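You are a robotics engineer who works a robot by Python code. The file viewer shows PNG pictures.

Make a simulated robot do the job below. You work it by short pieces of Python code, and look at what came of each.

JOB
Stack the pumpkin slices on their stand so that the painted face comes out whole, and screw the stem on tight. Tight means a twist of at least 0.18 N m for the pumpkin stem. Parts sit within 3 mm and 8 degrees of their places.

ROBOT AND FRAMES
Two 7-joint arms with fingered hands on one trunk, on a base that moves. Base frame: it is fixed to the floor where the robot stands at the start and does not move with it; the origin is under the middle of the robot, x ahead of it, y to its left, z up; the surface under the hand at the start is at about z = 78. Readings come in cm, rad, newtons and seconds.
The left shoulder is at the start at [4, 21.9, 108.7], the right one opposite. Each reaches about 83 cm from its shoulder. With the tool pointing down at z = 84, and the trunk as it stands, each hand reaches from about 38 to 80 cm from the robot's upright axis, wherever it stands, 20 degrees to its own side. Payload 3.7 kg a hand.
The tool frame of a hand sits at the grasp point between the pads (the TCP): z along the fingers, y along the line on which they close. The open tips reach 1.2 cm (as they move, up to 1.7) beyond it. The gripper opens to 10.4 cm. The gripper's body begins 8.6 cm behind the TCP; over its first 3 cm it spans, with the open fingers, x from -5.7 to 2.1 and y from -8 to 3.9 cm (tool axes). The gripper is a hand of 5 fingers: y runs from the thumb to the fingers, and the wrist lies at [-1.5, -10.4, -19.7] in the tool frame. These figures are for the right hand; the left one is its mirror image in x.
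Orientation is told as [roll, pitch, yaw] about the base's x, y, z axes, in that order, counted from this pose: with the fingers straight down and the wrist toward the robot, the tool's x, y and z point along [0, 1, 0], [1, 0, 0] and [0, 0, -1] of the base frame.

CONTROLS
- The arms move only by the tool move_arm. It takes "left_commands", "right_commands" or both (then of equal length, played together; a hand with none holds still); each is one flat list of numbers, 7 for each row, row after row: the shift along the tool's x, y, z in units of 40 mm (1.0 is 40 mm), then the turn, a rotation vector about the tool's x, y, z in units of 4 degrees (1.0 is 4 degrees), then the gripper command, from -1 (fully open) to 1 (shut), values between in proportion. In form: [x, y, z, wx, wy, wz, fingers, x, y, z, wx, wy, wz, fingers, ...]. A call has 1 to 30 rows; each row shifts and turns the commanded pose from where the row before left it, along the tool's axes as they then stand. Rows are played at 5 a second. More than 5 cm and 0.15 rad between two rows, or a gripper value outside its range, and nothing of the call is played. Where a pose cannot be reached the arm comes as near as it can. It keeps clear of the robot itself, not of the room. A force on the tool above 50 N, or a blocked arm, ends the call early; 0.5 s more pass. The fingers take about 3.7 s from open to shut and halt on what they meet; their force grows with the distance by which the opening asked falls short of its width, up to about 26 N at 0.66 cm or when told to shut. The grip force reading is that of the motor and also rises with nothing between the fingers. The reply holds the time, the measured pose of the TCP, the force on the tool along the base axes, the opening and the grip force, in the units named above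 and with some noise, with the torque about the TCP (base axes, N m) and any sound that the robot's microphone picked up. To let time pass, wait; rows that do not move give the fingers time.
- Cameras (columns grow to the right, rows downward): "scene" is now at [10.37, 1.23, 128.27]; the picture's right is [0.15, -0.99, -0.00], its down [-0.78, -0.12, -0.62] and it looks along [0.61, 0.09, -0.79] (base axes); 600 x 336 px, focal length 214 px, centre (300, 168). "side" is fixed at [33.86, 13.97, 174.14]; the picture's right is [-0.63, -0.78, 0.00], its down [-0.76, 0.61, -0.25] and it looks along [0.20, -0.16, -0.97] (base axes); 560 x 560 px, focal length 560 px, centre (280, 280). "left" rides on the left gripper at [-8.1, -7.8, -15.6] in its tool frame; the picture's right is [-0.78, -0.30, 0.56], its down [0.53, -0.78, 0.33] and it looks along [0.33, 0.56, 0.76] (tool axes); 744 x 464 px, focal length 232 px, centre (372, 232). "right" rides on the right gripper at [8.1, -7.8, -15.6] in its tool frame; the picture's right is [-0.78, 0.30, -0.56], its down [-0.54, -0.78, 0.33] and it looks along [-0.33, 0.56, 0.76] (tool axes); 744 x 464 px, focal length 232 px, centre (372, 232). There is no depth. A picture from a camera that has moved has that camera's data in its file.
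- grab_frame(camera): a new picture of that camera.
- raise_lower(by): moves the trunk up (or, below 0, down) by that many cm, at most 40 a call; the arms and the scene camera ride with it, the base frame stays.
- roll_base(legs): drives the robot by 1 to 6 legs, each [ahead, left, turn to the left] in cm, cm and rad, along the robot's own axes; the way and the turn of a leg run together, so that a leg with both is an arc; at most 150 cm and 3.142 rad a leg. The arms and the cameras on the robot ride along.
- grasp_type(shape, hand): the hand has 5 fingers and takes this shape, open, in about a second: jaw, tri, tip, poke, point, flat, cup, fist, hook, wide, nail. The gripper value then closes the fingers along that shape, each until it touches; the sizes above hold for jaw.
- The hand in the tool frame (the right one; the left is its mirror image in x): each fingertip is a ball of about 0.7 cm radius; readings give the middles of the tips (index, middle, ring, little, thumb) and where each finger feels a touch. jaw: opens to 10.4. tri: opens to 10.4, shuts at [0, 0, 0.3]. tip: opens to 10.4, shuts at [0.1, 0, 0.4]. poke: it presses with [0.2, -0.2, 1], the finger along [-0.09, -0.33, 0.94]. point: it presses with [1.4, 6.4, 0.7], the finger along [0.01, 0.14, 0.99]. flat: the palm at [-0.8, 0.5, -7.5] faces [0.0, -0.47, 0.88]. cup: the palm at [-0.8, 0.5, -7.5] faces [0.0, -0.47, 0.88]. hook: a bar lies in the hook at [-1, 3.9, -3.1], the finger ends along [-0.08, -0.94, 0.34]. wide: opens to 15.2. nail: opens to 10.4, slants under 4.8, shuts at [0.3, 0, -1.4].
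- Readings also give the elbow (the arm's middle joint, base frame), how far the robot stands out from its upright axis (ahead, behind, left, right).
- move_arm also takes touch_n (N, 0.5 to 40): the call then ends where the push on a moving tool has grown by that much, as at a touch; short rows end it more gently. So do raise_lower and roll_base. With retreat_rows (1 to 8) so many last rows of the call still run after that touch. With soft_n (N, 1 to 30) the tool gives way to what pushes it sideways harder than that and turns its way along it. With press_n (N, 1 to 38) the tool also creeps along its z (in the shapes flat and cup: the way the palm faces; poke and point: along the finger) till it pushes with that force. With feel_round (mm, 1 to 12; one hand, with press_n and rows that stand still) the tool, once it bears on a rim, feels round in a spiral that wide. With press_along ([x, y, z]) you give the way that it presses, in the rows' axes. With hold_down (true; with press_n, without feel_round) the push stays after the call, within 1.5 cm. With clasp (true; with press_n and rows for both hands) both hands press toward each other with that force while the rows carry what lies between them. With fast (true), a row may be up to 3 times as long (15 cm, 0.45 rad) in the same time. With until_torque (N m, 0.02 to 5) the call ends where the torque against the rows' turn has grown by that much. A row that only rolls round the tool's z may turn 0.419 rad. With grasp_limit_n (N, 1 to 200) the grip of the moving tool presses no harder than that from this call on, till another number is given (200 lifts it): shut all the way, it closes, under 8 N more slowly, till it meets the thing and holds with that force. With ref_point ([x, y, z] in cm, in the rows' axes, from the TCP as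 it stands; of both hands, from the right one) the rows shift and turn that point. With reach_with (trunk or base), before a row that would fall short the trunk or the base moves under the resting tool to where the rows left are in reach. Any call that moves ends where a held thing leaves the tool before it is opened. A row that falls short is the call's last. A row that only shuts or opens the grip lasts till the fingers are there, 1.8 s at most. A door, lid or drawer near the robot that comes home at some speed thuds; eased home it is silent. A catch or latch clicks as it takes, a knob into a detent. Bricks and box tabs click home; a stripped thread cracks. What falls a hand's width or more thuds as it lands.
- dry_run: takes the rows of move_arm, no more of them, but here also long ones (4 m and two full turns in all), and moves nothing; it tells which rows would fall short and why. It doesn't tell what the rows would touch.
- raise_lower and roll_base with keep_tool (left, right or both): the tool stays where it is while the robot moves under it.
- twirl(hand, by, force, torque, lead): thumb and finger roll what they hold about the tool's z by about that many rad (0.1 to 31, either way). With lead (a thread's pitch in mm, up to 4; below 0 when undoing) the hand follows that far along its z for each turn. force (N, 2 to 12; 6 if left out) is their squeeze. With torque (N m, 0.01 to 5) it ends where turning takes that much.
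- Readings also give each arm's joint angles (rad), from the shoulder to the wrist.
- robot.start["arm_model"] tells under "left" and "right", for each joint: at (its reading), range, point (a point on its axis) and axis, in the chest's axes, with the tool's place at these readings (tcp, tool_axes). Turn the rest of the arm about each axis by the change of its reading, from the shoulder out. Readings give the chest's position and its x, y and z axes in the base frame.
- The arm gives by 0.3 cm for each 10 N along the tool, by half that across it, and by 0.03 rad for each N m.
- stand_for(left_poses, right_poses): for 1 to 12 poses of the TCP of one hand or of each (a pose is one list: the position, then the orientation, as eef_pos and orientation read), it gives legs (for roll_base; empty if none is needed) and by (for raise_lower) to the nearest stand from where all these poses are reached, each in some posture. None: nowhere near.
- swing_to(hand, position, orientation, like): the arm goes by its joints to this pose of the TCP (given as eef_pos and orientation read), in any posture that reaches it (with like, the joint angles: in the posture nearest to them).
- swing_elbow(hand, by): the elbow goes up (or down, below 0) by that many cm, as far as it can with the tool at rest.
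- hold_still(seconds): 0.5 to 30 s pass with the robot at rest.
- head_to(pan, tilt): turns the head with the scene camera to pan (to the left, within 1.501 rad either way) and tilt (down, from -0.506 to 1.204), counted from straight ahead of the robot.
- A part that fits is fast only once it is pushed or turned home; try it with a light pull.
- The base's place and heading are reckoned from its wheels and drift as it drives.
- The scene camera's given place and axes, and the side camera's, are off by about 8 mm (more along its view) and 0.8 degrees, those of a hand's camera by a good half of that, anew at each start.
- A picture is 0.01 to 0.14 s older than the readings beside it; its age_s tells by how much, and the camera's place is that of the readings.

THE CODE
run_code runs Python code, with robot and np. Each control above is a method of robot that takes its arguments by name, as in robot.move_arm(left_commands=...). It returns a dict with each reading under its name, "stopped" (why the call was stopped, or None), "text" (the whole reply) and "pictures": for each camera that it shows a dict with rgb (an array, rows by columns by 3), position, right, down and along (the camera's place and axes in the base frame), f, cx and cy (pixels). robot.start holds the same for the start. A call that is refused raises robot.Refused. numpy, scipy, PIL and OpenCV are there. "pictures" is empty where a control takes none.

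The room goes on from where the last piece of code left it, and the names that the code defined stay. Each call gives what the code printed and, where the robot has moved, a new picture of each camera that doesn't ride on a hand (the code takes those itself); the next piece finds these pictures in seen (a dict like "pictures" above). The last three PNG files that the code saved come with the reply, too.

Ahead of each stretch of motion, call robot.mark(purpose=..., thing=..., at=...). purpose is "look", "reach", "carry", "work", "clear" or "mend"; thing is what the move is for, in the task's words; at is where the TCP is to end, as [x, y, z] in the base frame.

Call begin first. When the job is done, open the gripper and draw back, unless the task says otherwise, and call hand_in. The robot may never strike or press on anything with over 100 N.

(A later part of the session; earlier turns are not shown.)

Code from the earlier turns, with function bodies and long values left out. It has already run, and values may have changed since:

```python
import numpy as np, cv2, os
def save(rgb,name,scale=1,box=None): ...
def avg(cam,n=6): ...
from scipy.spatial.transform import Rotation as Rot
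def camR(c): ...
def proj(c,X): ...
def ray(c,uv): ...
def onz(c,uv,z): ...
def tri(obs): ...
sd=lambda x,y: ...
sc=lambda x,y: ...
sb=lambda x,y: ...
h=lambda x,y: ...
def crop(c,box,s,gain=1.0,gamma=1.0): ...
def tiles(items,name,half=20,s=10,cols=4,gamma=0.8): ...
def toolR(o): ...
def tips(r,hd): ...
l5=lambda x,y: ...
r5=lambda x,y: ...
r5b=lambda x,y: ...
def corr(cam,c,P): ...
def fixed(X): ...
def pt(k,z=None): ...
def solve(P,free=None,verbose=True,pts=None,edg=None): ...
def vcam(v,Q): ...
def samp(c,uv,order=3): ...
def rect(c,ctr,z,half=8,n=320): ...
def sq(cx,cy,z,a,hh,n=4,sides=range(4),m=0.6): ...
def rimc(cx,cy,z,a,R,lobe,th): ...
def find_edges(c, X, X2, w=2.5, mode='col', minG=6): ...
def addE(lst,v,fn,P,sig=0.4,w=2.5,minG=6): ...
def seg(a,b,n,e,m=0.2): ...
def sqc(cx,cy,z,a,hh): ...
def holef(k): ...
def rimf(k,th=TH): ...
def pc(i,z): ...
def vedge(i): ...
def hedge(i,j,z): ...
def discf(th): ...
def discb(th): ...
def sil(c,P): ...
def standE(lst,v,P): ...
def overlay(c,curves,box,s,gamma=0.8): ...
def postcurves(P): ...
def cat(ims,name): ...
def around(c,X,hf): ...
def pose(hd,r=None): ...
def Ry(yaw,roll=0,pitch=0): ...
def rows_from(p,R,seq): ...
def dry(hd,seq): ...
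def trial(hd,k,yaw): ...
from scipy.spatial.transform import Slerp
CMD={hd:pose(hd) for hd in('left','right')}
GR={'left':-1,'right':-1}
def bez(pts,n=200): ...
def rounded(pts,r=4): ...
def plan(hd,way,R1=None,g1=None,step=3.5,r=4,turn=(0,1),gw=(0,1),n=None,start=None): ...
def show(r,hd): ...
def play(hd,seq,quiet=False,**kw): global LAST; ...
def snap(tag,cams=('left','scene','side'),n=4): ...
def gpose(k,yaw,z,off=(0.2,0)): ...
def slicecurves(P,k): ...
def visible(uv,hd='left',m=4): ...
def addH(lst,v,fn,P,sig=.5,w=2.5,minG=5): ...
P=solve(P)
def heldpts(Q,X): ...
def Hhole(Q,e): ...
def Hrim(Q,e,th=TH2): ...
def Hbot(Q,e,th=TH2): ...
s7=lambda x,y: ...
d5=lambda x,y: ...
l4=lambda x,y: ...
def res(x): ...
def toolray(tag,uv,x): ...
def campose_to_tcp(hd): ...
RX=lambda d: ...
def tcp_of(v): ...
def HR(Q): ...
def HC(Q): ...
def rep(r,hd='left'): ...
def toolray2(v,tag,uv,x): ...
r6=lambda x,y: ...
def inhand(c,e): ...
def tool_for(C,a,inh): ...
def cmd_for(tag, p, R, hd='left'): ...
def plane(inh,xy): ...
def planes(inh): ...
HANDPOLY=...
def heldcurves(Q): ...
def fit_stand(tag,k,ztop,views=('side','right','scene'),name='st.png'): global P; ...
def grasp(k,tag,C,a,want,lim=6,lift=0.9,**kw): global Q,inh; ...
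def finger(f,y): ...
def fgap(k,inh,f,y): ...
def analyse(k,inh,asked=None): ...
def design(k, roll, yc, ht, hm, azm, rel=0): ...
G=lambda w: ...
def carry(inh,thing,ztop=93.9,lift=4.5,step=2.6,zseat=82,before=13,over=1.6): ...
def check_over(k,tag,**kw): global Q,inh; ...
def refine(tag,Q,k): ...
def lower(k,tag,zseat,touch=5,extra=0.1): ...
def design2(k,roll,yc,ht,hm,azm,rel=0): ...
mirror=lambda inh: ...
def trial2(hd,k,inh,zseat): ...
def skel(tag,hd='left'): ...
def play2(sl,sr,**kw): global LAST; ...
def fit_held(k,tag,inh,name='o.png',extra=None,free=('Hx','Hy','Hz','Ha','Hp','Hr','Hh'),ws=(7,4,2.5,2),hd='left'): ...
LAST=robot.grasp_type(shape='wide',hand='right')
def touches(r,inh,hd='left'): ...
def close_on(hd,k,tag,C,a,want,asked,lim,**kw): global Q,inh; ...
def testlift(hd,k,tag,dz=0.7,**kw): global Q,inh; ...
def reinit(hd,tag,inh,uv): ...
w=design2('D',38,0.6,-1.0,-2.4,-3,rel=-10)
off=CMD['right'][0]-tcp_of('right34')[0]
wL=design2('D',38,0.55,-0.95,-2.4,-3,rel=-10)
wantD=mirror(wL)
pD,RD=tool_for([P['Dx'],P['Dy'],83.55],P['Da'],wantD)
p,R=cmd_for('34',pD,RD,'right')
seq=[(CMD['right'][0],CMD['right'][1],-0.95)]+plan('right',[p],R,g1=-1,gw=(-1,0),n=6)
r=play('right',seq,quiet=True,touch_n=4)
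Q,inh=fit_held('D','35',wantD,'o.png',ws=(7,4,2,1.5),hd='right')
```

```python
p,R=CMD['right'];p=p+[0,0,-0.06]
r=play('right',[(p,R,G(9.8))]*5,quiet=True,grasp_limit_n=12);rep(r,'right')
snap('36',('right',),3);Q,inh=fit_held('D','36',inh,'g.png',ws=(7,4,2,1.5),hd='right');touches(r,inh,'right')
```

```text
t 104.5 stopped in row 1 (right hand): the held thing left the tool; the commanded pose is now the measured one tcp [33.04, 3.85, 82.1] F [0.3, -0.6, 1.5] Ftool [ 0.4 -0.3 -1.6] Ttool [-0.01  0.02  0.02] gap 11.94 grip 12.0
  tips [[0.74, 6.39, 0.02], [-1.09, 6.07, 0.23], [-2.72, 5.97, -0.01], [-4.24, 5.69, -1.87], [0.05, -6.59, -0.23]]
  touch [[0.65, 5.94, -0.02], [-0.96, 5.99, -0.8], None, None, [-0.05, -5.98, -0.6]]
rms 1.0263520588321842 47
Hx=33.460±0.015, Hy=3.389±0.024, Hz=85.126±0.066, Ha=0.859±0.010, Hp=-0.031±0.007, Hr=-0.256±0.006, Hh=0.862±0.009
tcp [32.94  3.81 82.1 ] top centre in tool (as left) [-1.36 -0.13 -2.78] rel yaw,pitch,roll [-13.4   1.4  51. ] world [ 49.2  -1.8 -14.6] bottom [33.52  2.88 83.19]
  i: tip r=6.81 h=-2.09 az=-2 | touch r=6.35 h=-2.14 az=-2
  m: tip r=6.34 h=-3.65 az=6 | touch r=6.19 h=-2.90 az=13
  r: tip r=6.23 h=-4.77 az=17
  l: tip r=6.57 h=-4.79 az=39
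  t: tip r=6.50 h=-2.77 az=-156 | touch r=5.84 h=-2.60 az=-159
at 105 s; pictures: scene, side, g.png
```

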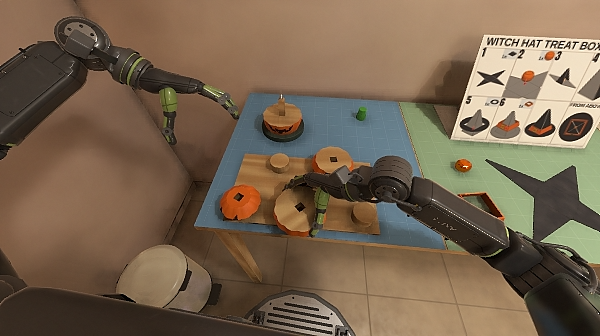

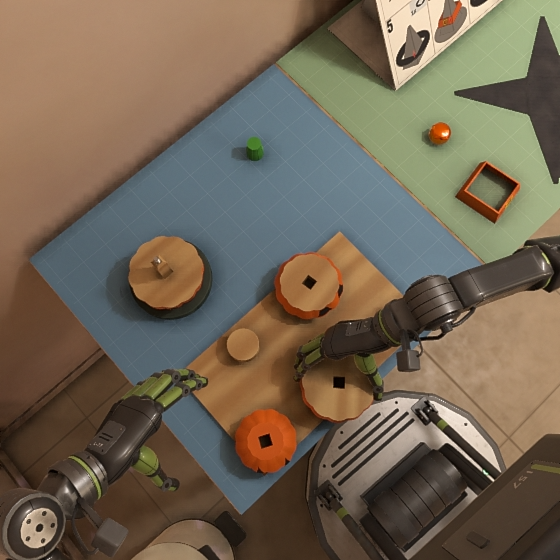

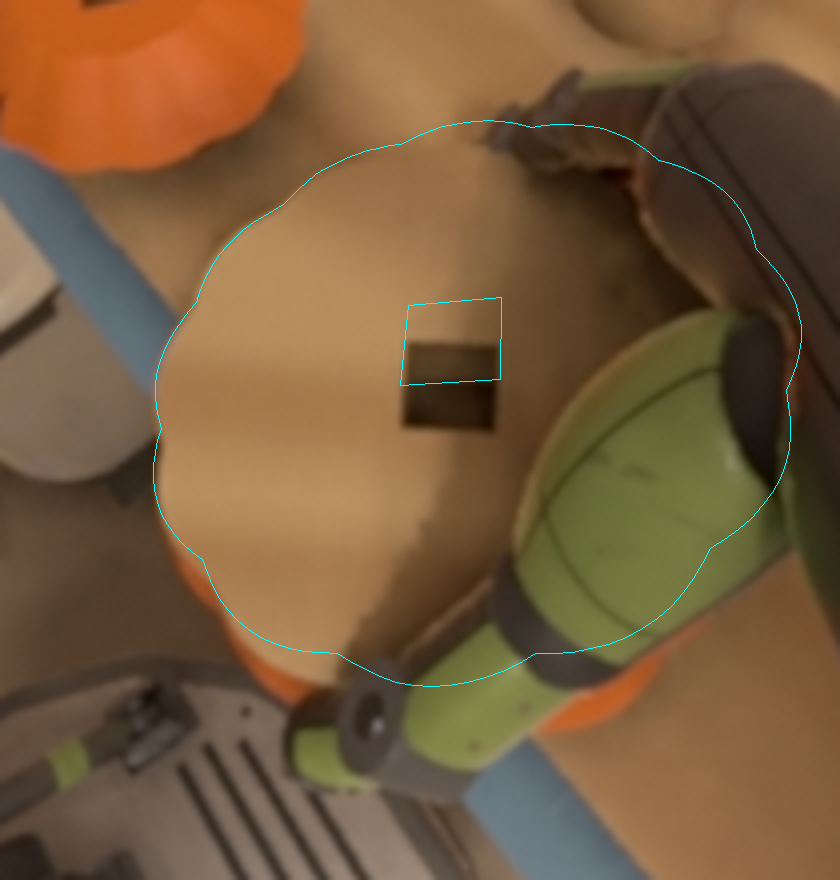

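```python
inh=reinit('right','36',wantD,(382.5,266.7))
Q,inh=fit_held('D','36',inh,'g.png',ws=(5,4,2,1.5),hd='right');touches(r,inh,'right');print(r['text'][:900]);print(CMD['right'][0],GR)
analyse('D',mirror(inh));
```

```text
rms 0.34803023600430005 67
Hx=33.244±0.009, Hy=3.261±0.014, Hz=83.551±0.039, Ha=0.836±0.007, Hp=0.010±0.008, Hr=-0.010±0.006, Hh=0.916±0.005
tcp [32.94  3.81 82.1 ] top centre in tool (as left) [-0.39 -0.22 -1.51] rel yaw,pitch,roll [-12.3  -5.   38.3] world [47.9  0.5 -0.6] bottom [33.23  3.24 81.55]
  i: tip r=6.61 h=-1.56 az=2 | touch r=6.15 h=-1.55 az=2
  m: tip r=6.07 h=-2.83 az=13 | touch r=6.10 h=-1.93 az=18
  r: tip r=6.09 h=-3.64 az=27
  l: tip r=6.85 h=-3.09 az=47
  t: tip r=6.47 h=-0.66 az=-163 | touch r=5.83 h=-0.48 az=-166
t: 104.5
left_eef_pos: [40.95, 24.76, 97.08]
left_orientation: [-0.572, -0.103, -0.911]
left_contact_force: [-0.3, 0.4, -0.8]
left_torque: [-0.05, -0.02, -0.01]
left_finger_gap: 12.24
left_grasp_force: 0.2
left_shape: wide
left_fingertips: [[-0.49, 6.82, -0.29], [1.09, 6.91, -0.09], [2.69, 6.94, -0.5], [4.29, 6.49, -2.62], [-0.04, -6.76, -0.28]]
left_joint angles: [1.093, 1.194, -0.853, 1.684, 2.22, -1.377, -0.297]
left_elbow: [16.29, 50.42, 103.92]
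right_eef_pos: [33.04, 3.85, 82.1]
right_orientation: [0.666, 0.098, 0.62]
right_contact_force: [0.3, -0.6, 1.5]
right_torque: [0.01, 0.01, -0.02]
right_finger_gap: 11.94
right_grasp_force: 12.0
right_shape: wide
right_fingertips: [[0.74, 6.39, 0.02], [-1.09, 6.07, 0.23], [-2.72, 5.97, -0.01], [-4.24, 5.69, -1.87], [0.05, -6.59, -0.23]]
right_touch: [[0.65, 5.94, -0.02], [-0.96, 5.99, -0.8], -, -, [-0.05, -5.98, -0.6]]
right_joint angles: [0.
[33.04  3.85 82.1 ] {'left': -0.6063199473337721, 'right': -0.2903225806451615}
  t: y=6.62 normal up -10 contact h -0.01 az -180.0 seg 18 tip h -0.67 
  i: y=6.84 normal up -27 contact h 0.00 az 5.3 seg 53 tip h -1.45 
  m: y=6.12 normal up 35 contact h -2.00 az 5.8 seg 17 tip h -2.82 
  r: y=5.90 normal up 9 contact h -2.00 az 26.0 seg 46 tip h -3.65 
  l: y=5.10 normal up 7 contact h -2.00 az 46.1 seg 42 tip h -3.25
at 105 s; pictures: g.png
```

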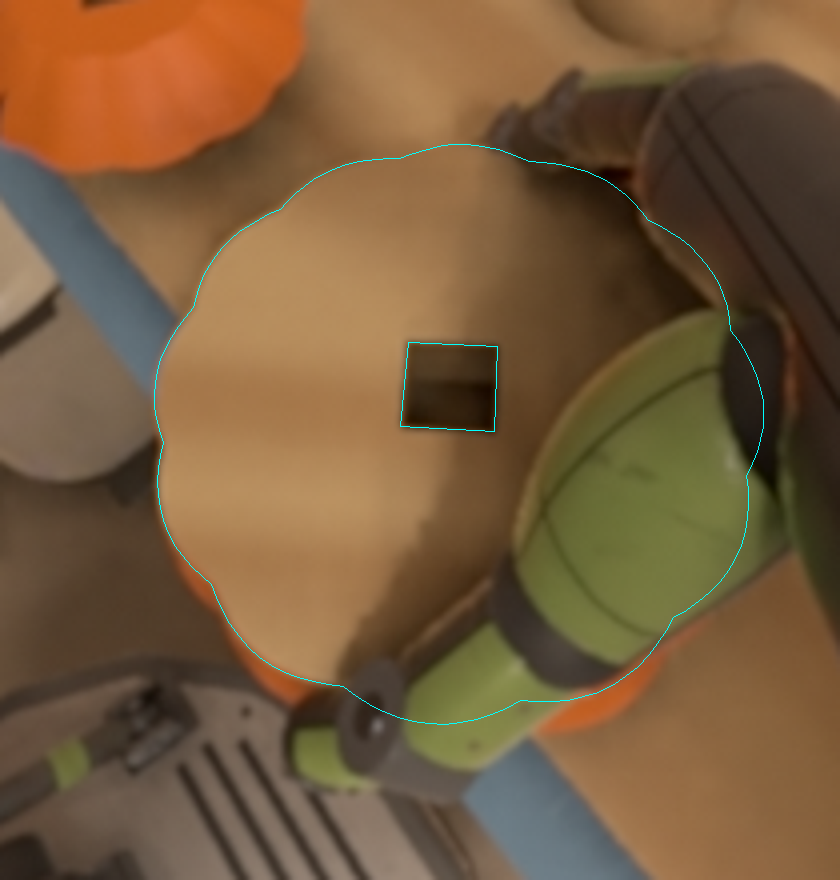

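```python
robot.mark(purpose='carry',thing='third pumpkin slice',at=[P['Sx'],P['Sy'],85.0])
testlift('right','D','37',0.7)
```

```text
t 106.0 None tcp [33.08, 3.8, 82.61] F [-0.1, -0.05, -1.58] Ftool [-1.   0.   1.3] Ttool [0.02 0.03 0.01] gap 11.42 grip 12.1
  tips [[0.65, 6.34, -0.09], [-0.98, 6.01, 0.27], [-2.64, 5.71, 0.03], [-4.41, 5.58, -1.77], [-0.03, -6.64, -0.18]]
  touch [[0.72, 5.35, -1.94], [-0.88, 5.92, -0.72], None, None, [-0.12, -6.12, -0.69]]
rms 0.4508846195552705 66
Hx=33.112±0.010, Hy=3.347±0.016, Hz=84.076±0.046, Ha=0.835±0.007, Hp=-0.015±0.009, Hr=-0.039±0.006, Hh=0.907±0.006
tcp [32.93  3.87 82.74] top centre in tool (as left) [-0.39 -0.29 -1.36] rel yaw,pitch,roll [-12.2  -5.2  40.5] world [47.9 -0.9 -2.3] bottom [33.14  3.27 82.08]
  i: tip r=6.61 h=-1.40 az=3 | touch r=5.67 h=0.14 az=13
  m: tip r=6.08 h=-2.69 az=12 | touch r=6.09 h=-1.87 az=17
  r: tip r=5.87 h=-3.56 az=26
  l: tip r=6.82 h=-3.33 az=47
  t: tip r=6.45 h=-0.59 az=-164 | touch r=5.89 h=-0.31 az=-167
at 106 s; pictures: scene, side, o.png
```

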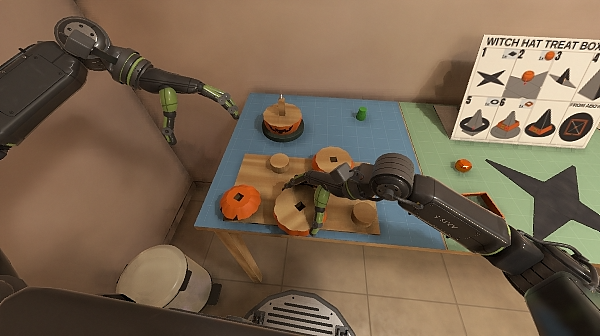

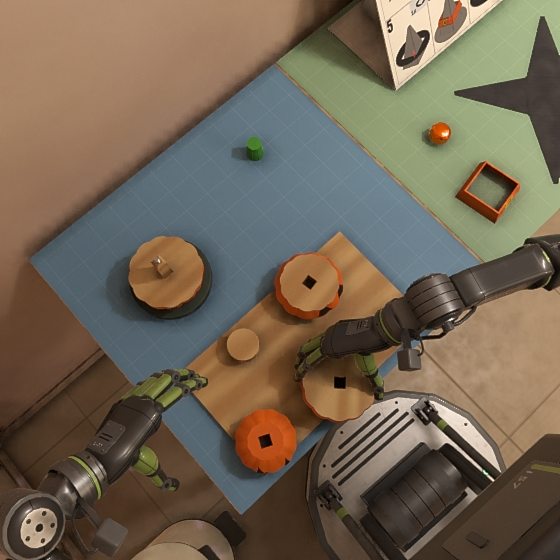

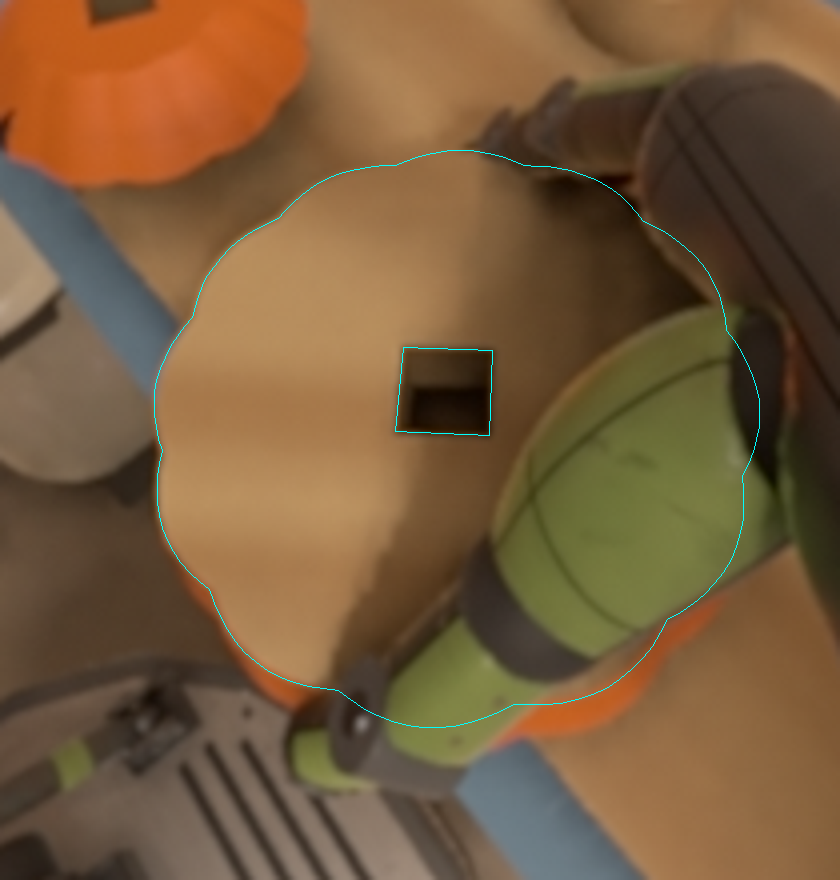

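```python
testlift('right','D','38',0.8)
```

```text
t 107.3 None tcp [33.02, 3.77, 83.58] F [-0.2, -0.04, -1.16] Ftool [-0.7 -0.1  1. ] Ttool [ 0.   -0.01 -0.01] gap 11.32 grip 12.0
  tips [[0.61, 6.4, -0.03], [-0.98, 6.01, 0.27], [-2.64, 5.71, 0.03], [-4.41, 5.58, -1.77], [-0.03, -6.64, -0.18]]
  touch [[0.58, 5.3, -1.89], [-0.92, 5.78, -0.78], None, None, [0.0, -6.1, -0.72]]
rms 0.4543315977730319 67
Hx=33.203±0.009, Hy=3.261±0.015, Hz=84.783±0.044, Ha=0.833±0.007, Hp=-0.008±0.008, Hr=-0.048±0.006, Hh=0.913±0.006
tcp [33.04  3.8  83.48] top centre in tool (as left) [-0.36 -0.31 -1.34] rel yaw,pitch,roll [-12.1  -4.7  40.7] world [47.8 -0.5 -2.8] bottom [33.22  3.16 82.79]
  i: tip r=6.70 h=-1.37 az=3 | touch r=5.64 h=0.10 az=14
  m: tip r=6.13 h=-2.60 az=12 | touch r=6.00 h=-1.75 az=18
  r: tip r=5.92 h=-3.47 az=26
  l: tip r=6.86 h=-3.25 az=47
  t: tip r=6.41 h=-0.61 az=-164 | touch r=5.83 h=-0.23 az=-167
at 107 s; pictures: scene, side, o.png
```

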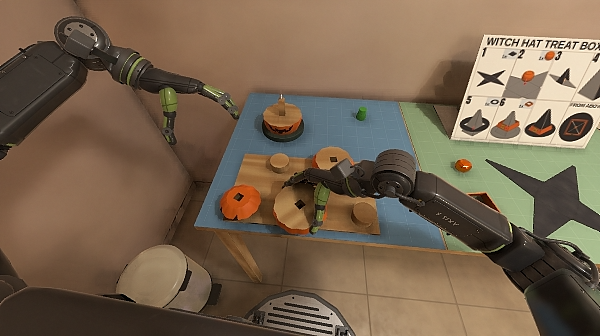

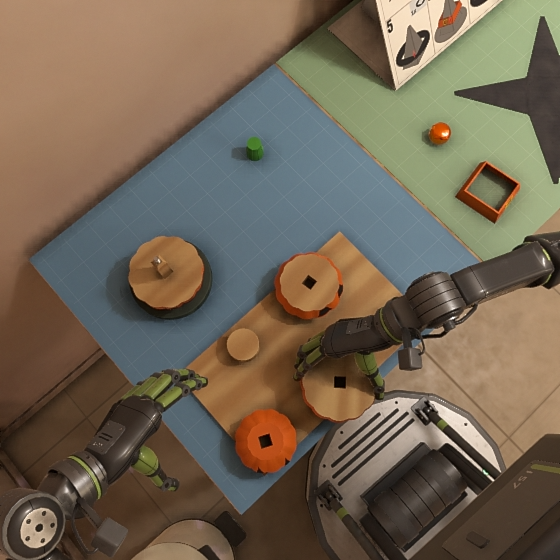

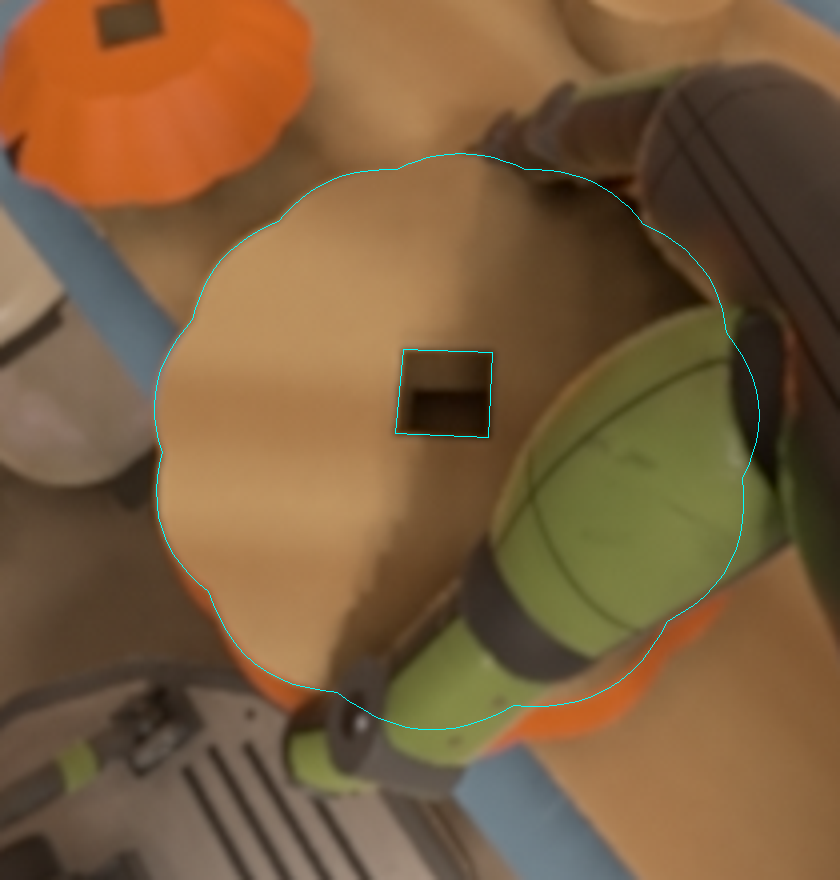

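```python
def carry(hd,inh,thing,ztop=93.9,lift=4.5,step=2.6,zseat=82,before=13,over=1.6,go=True):
    S=np.array([P['Sx'],P['Sy']])
    p1,R1=tool_for([*S,ztop],P['Sa'],inh);p0=CMD[hd][0];p1=p1+[0.1,0,0]
    d=(p1-p0);d[2]=0;L=np.linalg.norm(d);d/=L
    seq=plan(hd,[p0+[0,0,lift],p1-d*before+[0,0,over],p1-d*2+[0,0,over*.6],p1],R1,r=[3,4,2],turn=(.15,.92),step=step)
    t=robot.dry_run(**{hd+'_commands':rows_from(*CMD[hd],seq+[(p1+[0,0,zseat-ztop],R1,0)])})['text'];print(p1.round(2),len(seq),t)
    ot=tips(LAST,'left' if hd=='right' else 'right');print('nearest other tip to slice centre',min(np.linalg.norm(ot-(q+Rq@inh[0]),axis=1).min() for q,Rq,g in seq).round(1))
    if not t.startswith('every') or not go: return
    robot.mark(purpose='carry',thing=thing,at=list(map(float,p1+[0,0,zseat-ztop])))
    r=play(hd,seq,quiet=True);rep(r,hd);return r
def check_over(hd,k,tag,**kw):
    global Q,inh
    snap(tag,('left','right','side','scene'),4);o='left' if hd=='right' else 'right'
    Q,inh=fit_held(k,tag,inh,ws=(7,4,2,1.5),hd=hd,**kw);touches(LAST,inh,hd);print('post',P['Sx'],P['Sy'],np.degrees(P['Sa']))
    c=vcam(o+tag,P);overlay(c,heldcurves(Q)+postcurves(P),around(c,[P['Sx'],P['Sy'],88],100),4).save('r.png')
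    cat([overlay(vcam('side'+tag,P),heldcurves(Q)+postcurves(P),(100,205,230,335),5),overlay(vcam('scene'+tag,P),heldcurves(Q)[2:]+postcurves(P)[-2:],(245,60,325,150),8)],'s.png')
print(tips(LAST,'left').round(1))
S=np.array([P['Sx'],P['Sy']]);p1,R1=tool_for([*S,93.9],P['Sa'],inh)
ot=tips(LAST,'left');p0=CMD['right'][0]
dmin=min(np.linalg.norm((ot-(p0+(p1-p0)*t))[:,:2],axis=1).min() for t in np.linspace(0,1,30));print(dmin)
if dmin>9.5:
    r=carry('right',inh,'third pumpkin slice',lift=4,zseat=86,step=2.4)
    if r and not r['stopped']: check_over('right','D','39')
```

```text
[[44.9 19.3 98.3]
 [46.  19.9 97.3]
 [47.3 20.8 96.7]
 [48.9 22.7 97.6]
 [36.9 30.2 96.6]]
10.938333685834303
[65.78 14.7  92.63] 22 every row is in reach
right fingertips at the last pose, as now bent (base frame): [[72.2, 14.2, 84.5], [71.5, 13.2, 83.2], [70.9, 11.9, 82.4], [70.5, 9.4, 82.7], [59.2, 15.5, 85.3]]
nearest other tip to slice centre 12.1
t 112.2 None tcp [65.91, 14.61, 92.5] F [-0.2, 0.4, -1.8] Ftool [-0.9 -0.1  1.6] Ttool [-0.01 -0.02 -0.03] gap 11.29 grip 11.9
  tips [[0.63, 6.2, 0.07], [-1.13, 5.97, 0.42], [-2.64, 5.71, 0.03], [-4.41, 5.58, -1.77], [0.0, -6.77, -0.33]]
  touch [[0.52, 5.23, -1.89], [-0.89, 5.83, -0.61], None, None, [0.08, -6.06, -0.93]]
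rms 0.8708280592650076 65
Hx=65.421±0.025, Hy=14.147±0.013, Hz=93.969±0.062, Ha=0.070±0.008, Hp=0.006±0.006, Hr=-0.037±0.009, Hh=0.921±0.007
tcp [65.91 14.74 92.52] top centre in tool (as left) [-0.42 -0.52 -1.5 ] rel yaw,pitch,roll [-12.   -4.7  42.6] world [ 4.   0.3 -2.1] bottom [65.41 14.07 91.97]
  i: tip r=6.72 h=-1.55 az=1 | touch r=5.76 h=-0.11 az=14
  m: tip r=6.27 h=-2.98 az=10 | touch r=6.21 h=-2.05 az=15
  r: tip r=6.07 h=-3.69 az=23
  l: tip r=6.92 h=-3.56 az=45
  t: tip r=6.35 h=-0.63 az=-164 | touch r=5.58 h=-0.20 az=-167
post 65.39 14.14 3.9
at 112 s; pictures: scene, side, o.png, r.png, s.png
```

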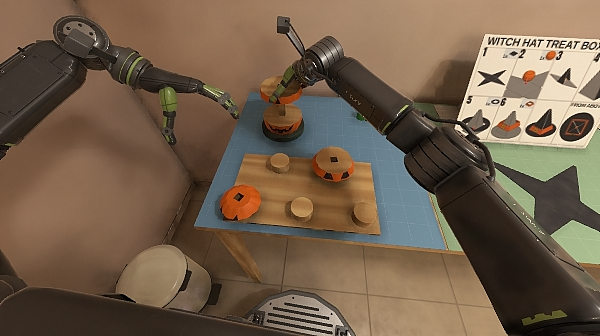

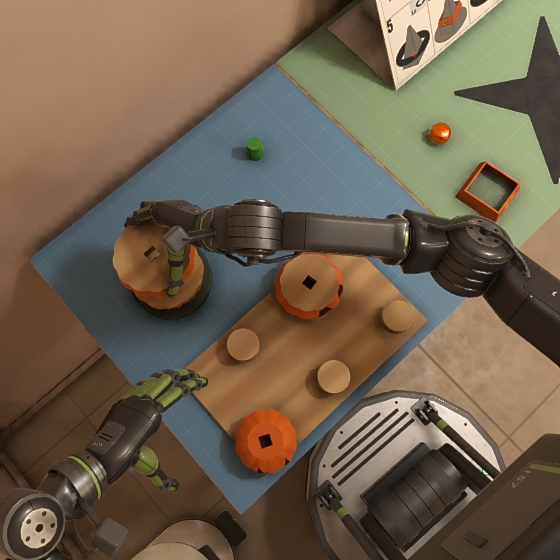

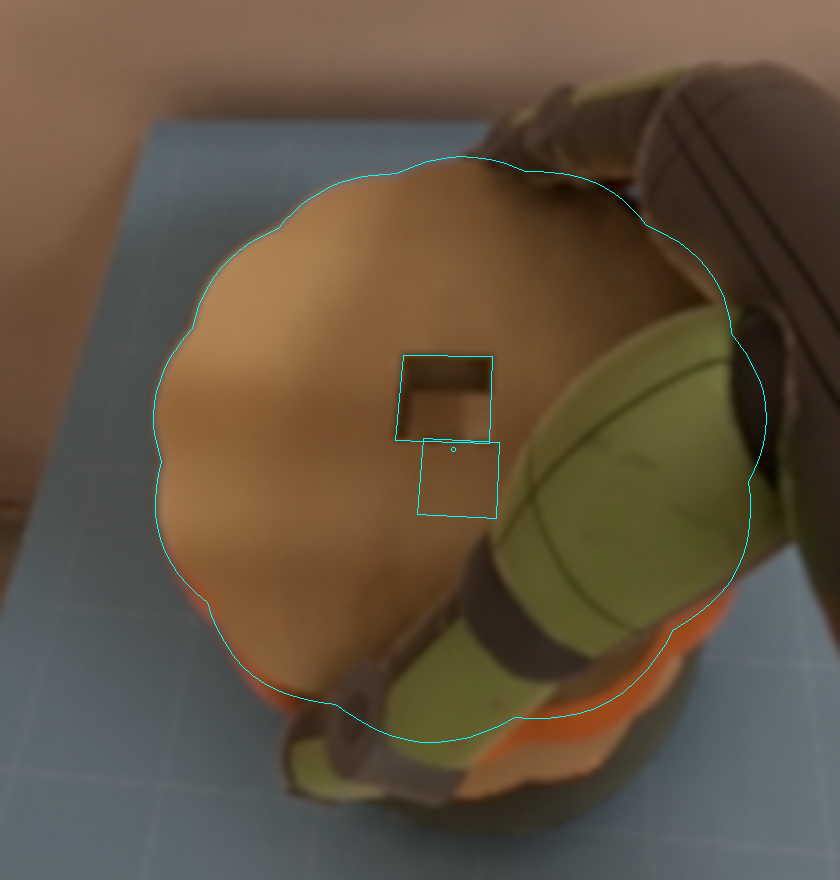

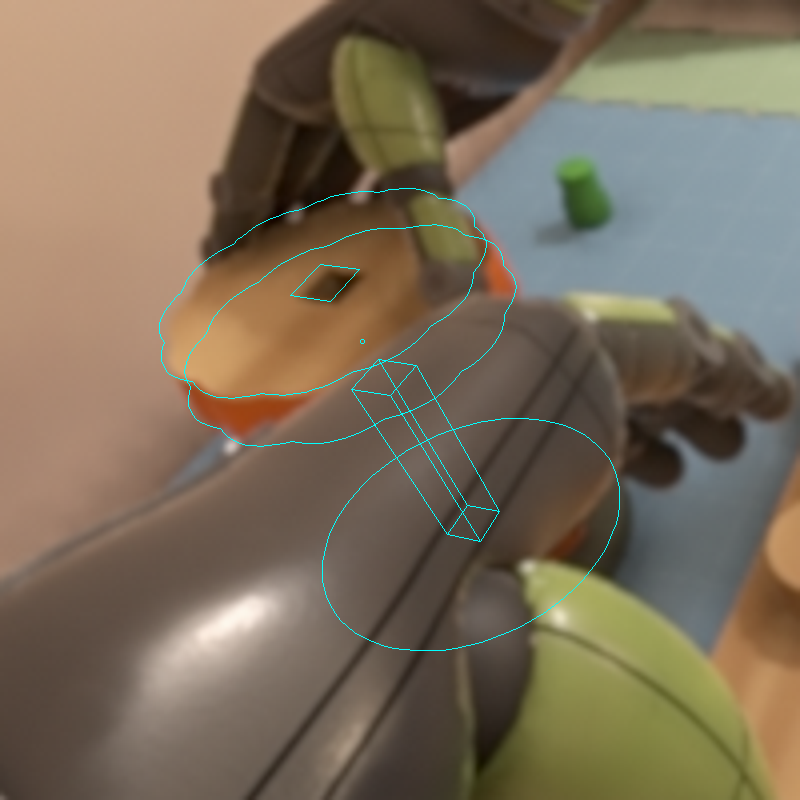

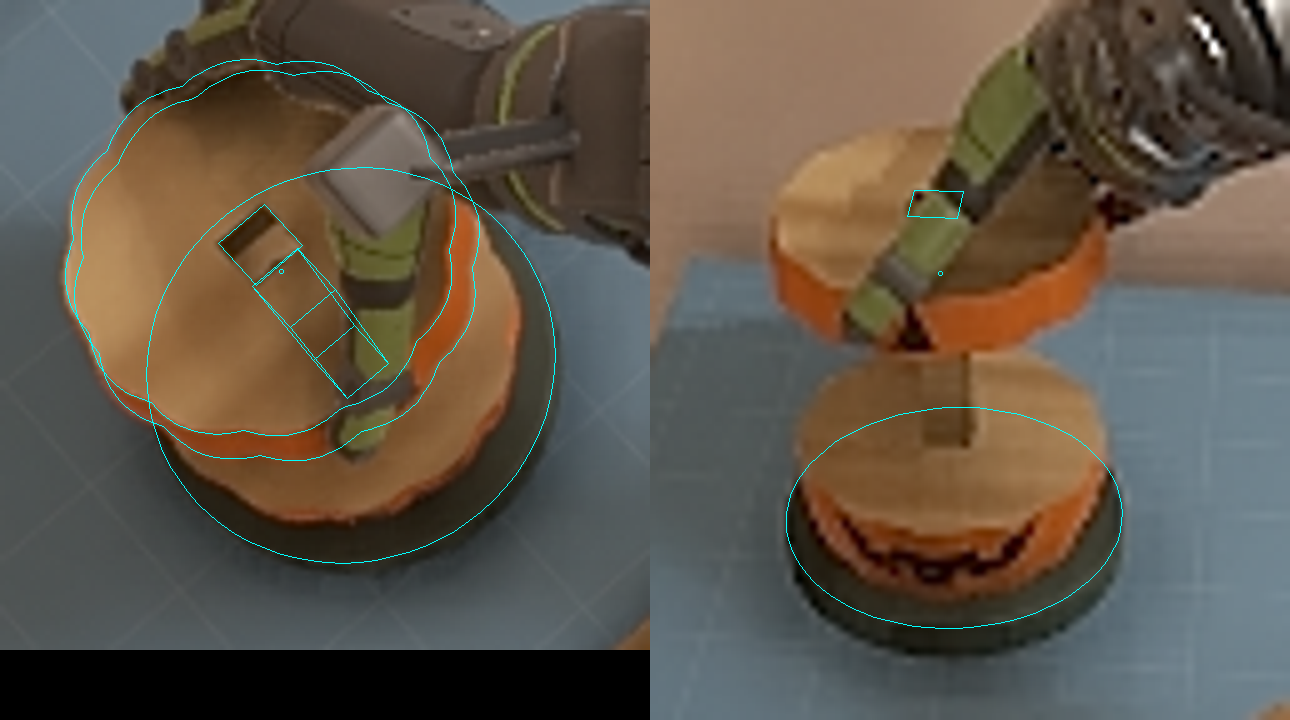

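```python
print(HANDPOLY)
Q2=refine('39',Q,'D')
```

```text
[[  0.  295. ]
 [ 75.  275. ]
 [125.  277.5]
 [150.  252.5]
 [225.  210. ]
 [280.  180. ]
 [300.  171.5]
 [330.  170. ]
 [356.  192.5]
 [365.  210. ]
 [350.  225. ]
 [320.  237.5]
 [302.5 245. ]
 [330.  252.5]
 [352.5 280. ]
 [361.  310. ]
 [375.  330. ]
 [400.  342.5]
 [417.5 360. ]
 [420.  390. ]
 [415.  407.5]
 [397.5 406. ]
 [360.  382.5]
 [330.  357.5]
 [280.  320. ]
 [255.  365. ]
 [212.5 407.5]
 [210.  430. ]
 [195.  464. ]
 [  0.  464. ]]
rms 1.1777940912674079 316
Hx=65.514±0.011, Hy=14.200±0.007, Hz=93.813±0.021
at 112 s; pictures: none, as the robot has not moved
```

```python
def arcs(*rs): return np.radians(np.concatenate([np.arange(a,b,3.) for a,b in rs]))
def refine2(tag,Q,spec,free=('Hx','Hy','Hz','Ha','Hp','Hr'),ws=(3,2,1.5)):
    Q=dict(Q);Q['Hh']=.91
    for w in ws:
        L=[]
        for c,(hole,top,bot) in spec.items():
            if hole: addE(L,c+tag,Hhole,Q,.3,w)
            if top: addE(L,c+tag,lambda Q,e,th=arcs(*top):Hrim(Q,e,th),Q,.5,w,3)
            if bot: addE(L,c+tag,lambda Q,e,th=arcs(*bot):Hbot(Q,e,th),Q,.5,w,3)
        Q=solve(Q,list(free),w==ws[-1],[],L)
    print('angles',np.degrees([Q['Ha'],Q['Hp'],Q['Hr']]).round(1),'at -1.5',heldpts(Q,np.array([0,0,-1.5])).round(2))
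    return Q
Qr=refine2('39',Q,{'right':(1,[(15,145),(200,225)],None)})
Qs=refine2('39',Q,{'side':(1,[(35,165),(195,235)],[(120,160),(195,235)]),'scene':(0,[(15,135),(190,235)],[(110,140),(190,235)])})
Qa=refine2('39',Q,{'right':(1,[(15,145),(200,225)],None),'side':(1,[(35,165),(195,235)],[(120,160),(195,235)]),'scene':(0,[(15,135),(190,235)],[(110,140),(190,235)])})
overlay(vcam('right39',Qr),heldcurves(Qr),(270,170,480,390),4).save('o.png')
cat([overlay(vcam('side39',P),heldcurves(Qs),(100,205,230,335),5),overlay(vcam('scene39',P),heldcurves(Qs)+postcurves(P),(245,60,325,150),8)],'s.png')
```

```text
rms 0.8735296955475229 77
Hx=65.558±0.014, Hy=14.202±0.009, Hz=93.679±0.038, Ha=0.072±0.006, Hp=0.005±0.006, Hr=-0.008±0.007
angles [ 4.1  0.3 -0.5] at -1.5 [65.55 14.19 92.18]
rms 0.5779536343241196 192
Hx=65.583±0.016, Hy=14.205±0.009, Hz=93.720±0.032, Ha=0.068±0.008, Hp=0.009±0.007, Hr=-0.027±0.007
angles [ 3.9  0.5 -1.6] at -1.5 [65.57 14.16 92.22]
rms 0.6721859480735568 266
Hx=65.560±0.009, Hy=14.202±0.006, Hz=93.727±0.021, Ha=0.071±0.005, Hp=0.012±0.004, Hr=-0.017±0.005
angles [ 4.1  0.7 -1. ] at -1.5 [65.54 14.18 92.23]
at 112 s; pictures: o.png, s.png
```

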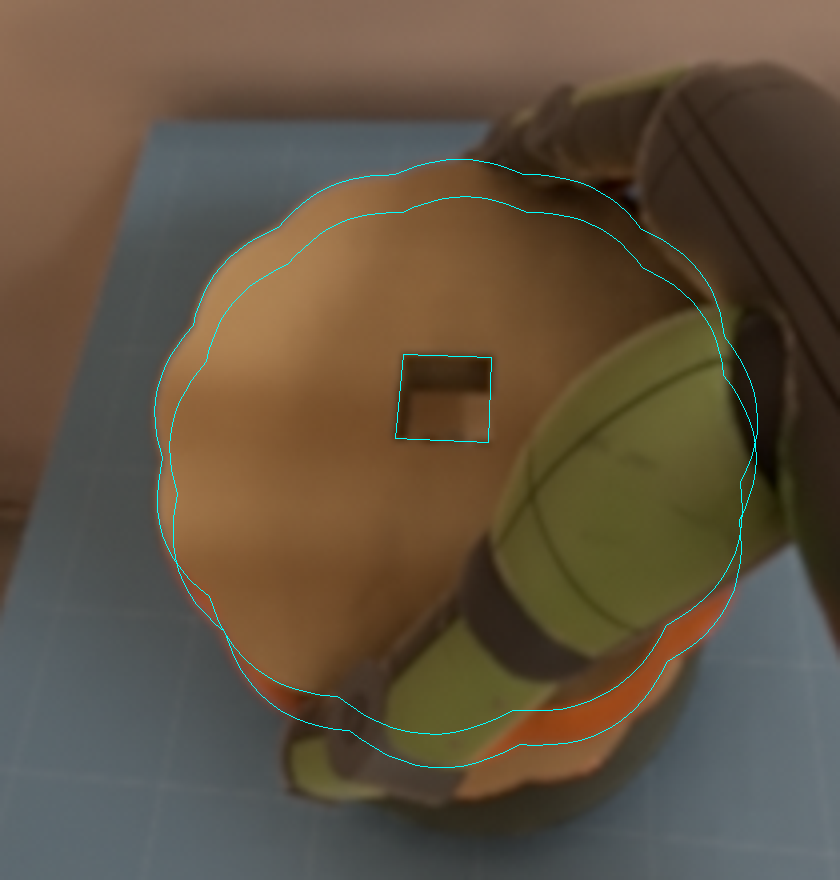

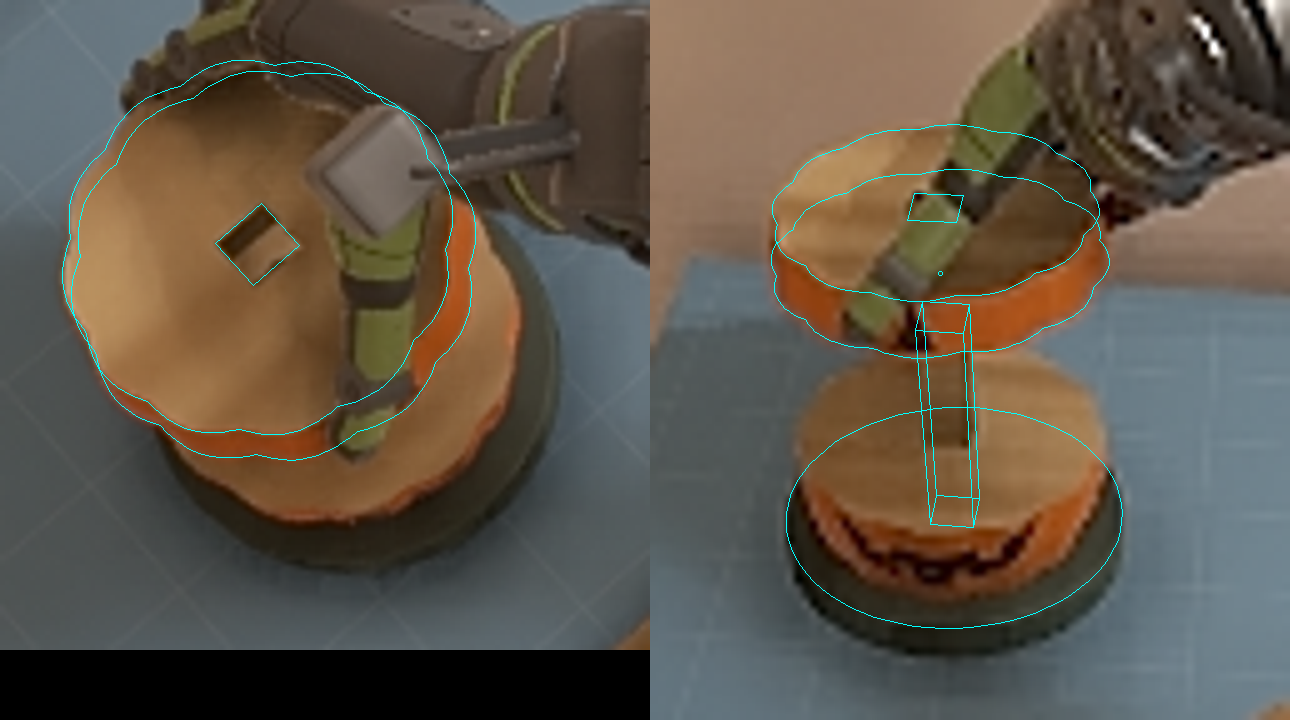

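```python
def tipclear(hd,tag,Rtop,ztop,shift=(0,0,0)):
    p,R=tcp_of(hd+tag);T=p+np.array(LAST[hd+'_fingertips'])@R.T+shift;out=[]
    for f,t,rr in zip('imrlt',T,[.6,.6,.6,.58,.7]):
        r_=np.hypot(t[0]-P['Sx'],t[1]-P['Sy']);dr=max(0,r_-Rtop)
        d=t[2]-ztop-np.sqrt(rr**2-dr**2) if dr<rr else 99;out.append(d);print(f,'r %.2f z %.2f free %.2f'%(r_,t[2],d))
    return min(out)
def lower(hd,tag,Q2,dz,touch=5,stp=.48):
    b=heldpts(Q2,np.array([0,0,-1.5]))
    p,R=CMD[hd];dR=Rot.from_euler('z',P['Sa']).as_matrix()@HR(Q2).T;c=p+(b-tcp_of(hd+tag)[0])
    d=np.array([P['Sx']-b[0],P['Sy']-b[1],0]);p1=c+d+dR@(p-c);print('shift',d.round(2),'down',round(dz,2))
    n=int(np.ceil(-dz/stp));sl=Slerp([0,1],Rot.from_matrix([R,dR@R]))
    seq=[(p+(p1-p)*min(1,i/3)+[0,0,dz*i/n],sl(min(1,i/3)).as_matrix(),GR[hd]) for i in range(1,n+1)]
    seq+=[seq[-1]]*2
    r=play(hd,seq,quiet=True,touch_n=touch);rep(r,hd);return r
free=tipclear('right','39',6.1,83.8,(-.15,-.04,0))
r=lower('right','39',Qa,-(free-0.15),touch=4)
snap('40',('right','side','scene'),3)
p,R=tcp_of('right39');inh=(R.T@(HC(Qa)-p),R.T@HR(Qa))
Q,inh=fit_held('D','40',inh,'o.png',ws=(5,3,2,1.5),hd='right',free=('Hx','Hy','Hz','Ha','Hp','Hr'));touches(r,inh,'right')
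cat([overlay(vcam('side40',P),postcurves(P)[-2:],(100,205,230,335),5),overlay(vcam('scene40',P),postcurves(P)[-2:],(245,60,325,150),8)],'s.png')
```

```text
i r 6.59 z 92.36 free 8.22
m r 6.15 z 90.98 free 6.58
r r 5.99 z 90.32 free 5.92
l r 6.92 z 90.55 free 99.00
t r 6.45 z 93.32 free 8.92
shift [-0.15 -0.04  0.  ] down -5.77
t 115.0 stopped in row 12 (right hand): the force on the tool changed by as much as was asked; the commanded pose now lies on the row's line, as far along as the tool got tcp [65.76, 14.63, 88.11] F [3.5, -0.5, -2.5] Ftool [-1.5  3.7  1.7] Ttool [ 0.06  0.02 -0.02] gap 11.29 grip 12.0
  tips [[0.57, 6.26, 0.05], [-1.04, 6.01, 0.4], [-2.64, 5.71, 0.03], [-4.41, 5.58, -1.77], [-0.04, -6.74, -0.36]]
  touch [[0.63, 5.25, -1.85], [-0.97, 5.79, -0.44], None, None, [0.09, -6.06, -0.84]]
rms 1.3422369361127475 63
Hx=65.307±0.022, Hy=14.179±0.022, Hz=89.188±0.059, Ha=0.053±0.008, Hp=-0.015±0.006, Hr=0.021±0.009
tcp [65.68 14.72 88.16] top centre in tool (as left) [-0.22 -0.37 -1.14] rel yaw,pitch,roll [-11.4  -5.2  40.2] world [ 3.1 -0.9  1.2] bottom [65.34 14.22 87.19]
  i: tip r=6.62 h=-1.28 az=2 | touch r=5.67 h=0.30 az=13
  m: tip r=6.18 h=-2.56 az=11 | touch r=6.03 h=-1.85 az=16
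  r: tip r=5.98 h=-3.28 az=25
  l: tip r=6.93 h=-3.03 az=46
  t: tip r=6.42 h=-0.19 az=-166 | touch r=5.70 h=0.20 az=-168
at 115 s; pictures: scene, side, o.png, s.png
```

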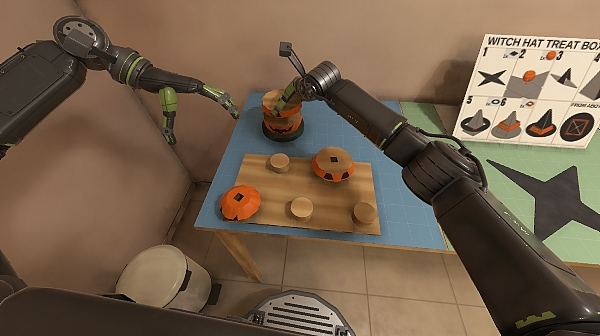

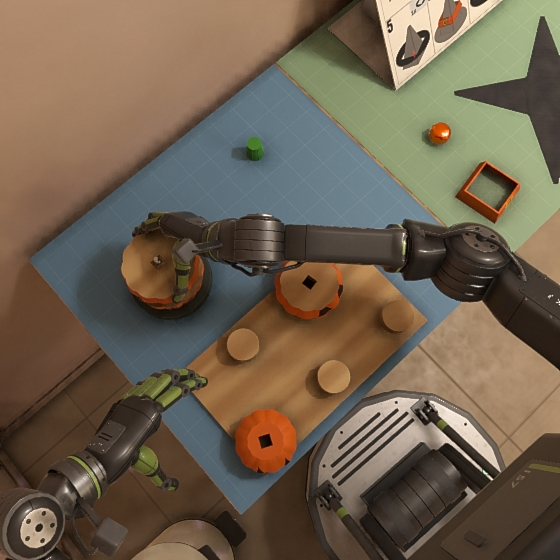

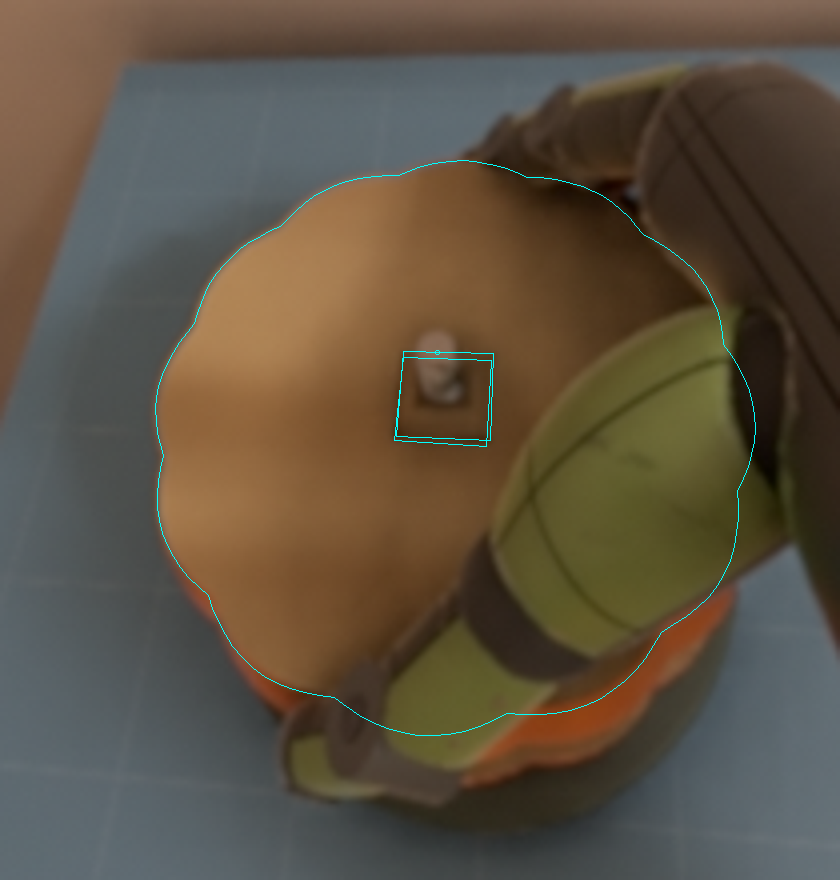

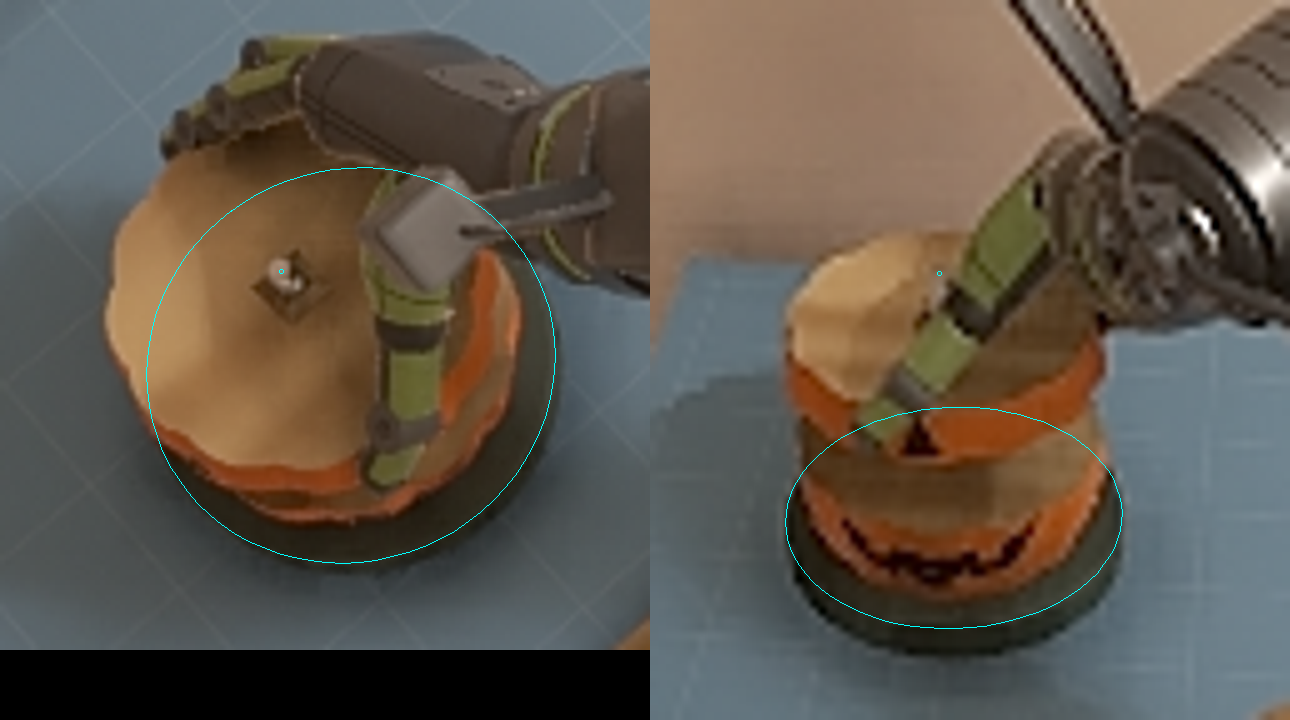

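```python
free=tipclear('right','40',6.1,83.8,(.1,0,0))
p,R=CMD['right'];dz=-(free-0.15)
seq=[(p+[0.11,-0.01,dz*i/4],R,GR['right']) for i in range(1,5)];seq+=[seq[-1]]*2
r=play('right',seq,quiet=True,touch_n=6);rep(r,'right')
snap('41',('right',),2);tipclear('right','41',6.1,83.8)
overlay(vcam('right41',P),postcurves(P)[-1:],(270,170,480,390),4).save('o.png')
```

```text
i r 6.66 z 88.01 free 4.00
m r 6.22 z 86.71 free 2.32
r r 6.01 z 85.95 free 1.55
l r 6.91 z 86.14 free 99.00
t r 6.41 z 88.93 free 4.50
t 116.3 None tcp [65.84, 14.68, 86.95] F [3.02, 0.18, 0.43] Ftool [ 0.9  2.9 -0.1] Ttool [ 0.06 -0.04 -0.03] gap 11.5 grip 12.1
  tips [[0.62, 6.22, 0.14], [-1.1, 5.88, 0.39], [-2.64, 5.71, 0.03], [-4.41, 5.58, -1.77], [-0.12, -6.86, -0.26]]
  touch [[0.57, 5.22, -1.84], [-0.92, 5.71, -0.61], None, None, [-0.15, -6.23, -0.58]]
i r 6.61 z 86.85 free 2.74
m r 6.08 z 85.55 free 1.15
r r 6.02 z 84.82 free 0.42
l r 6.94 z 85.00 free 99.00
t r 6.55 z 87.64 free 3.30
at 116 s; pictures: scene, side, o.png
```

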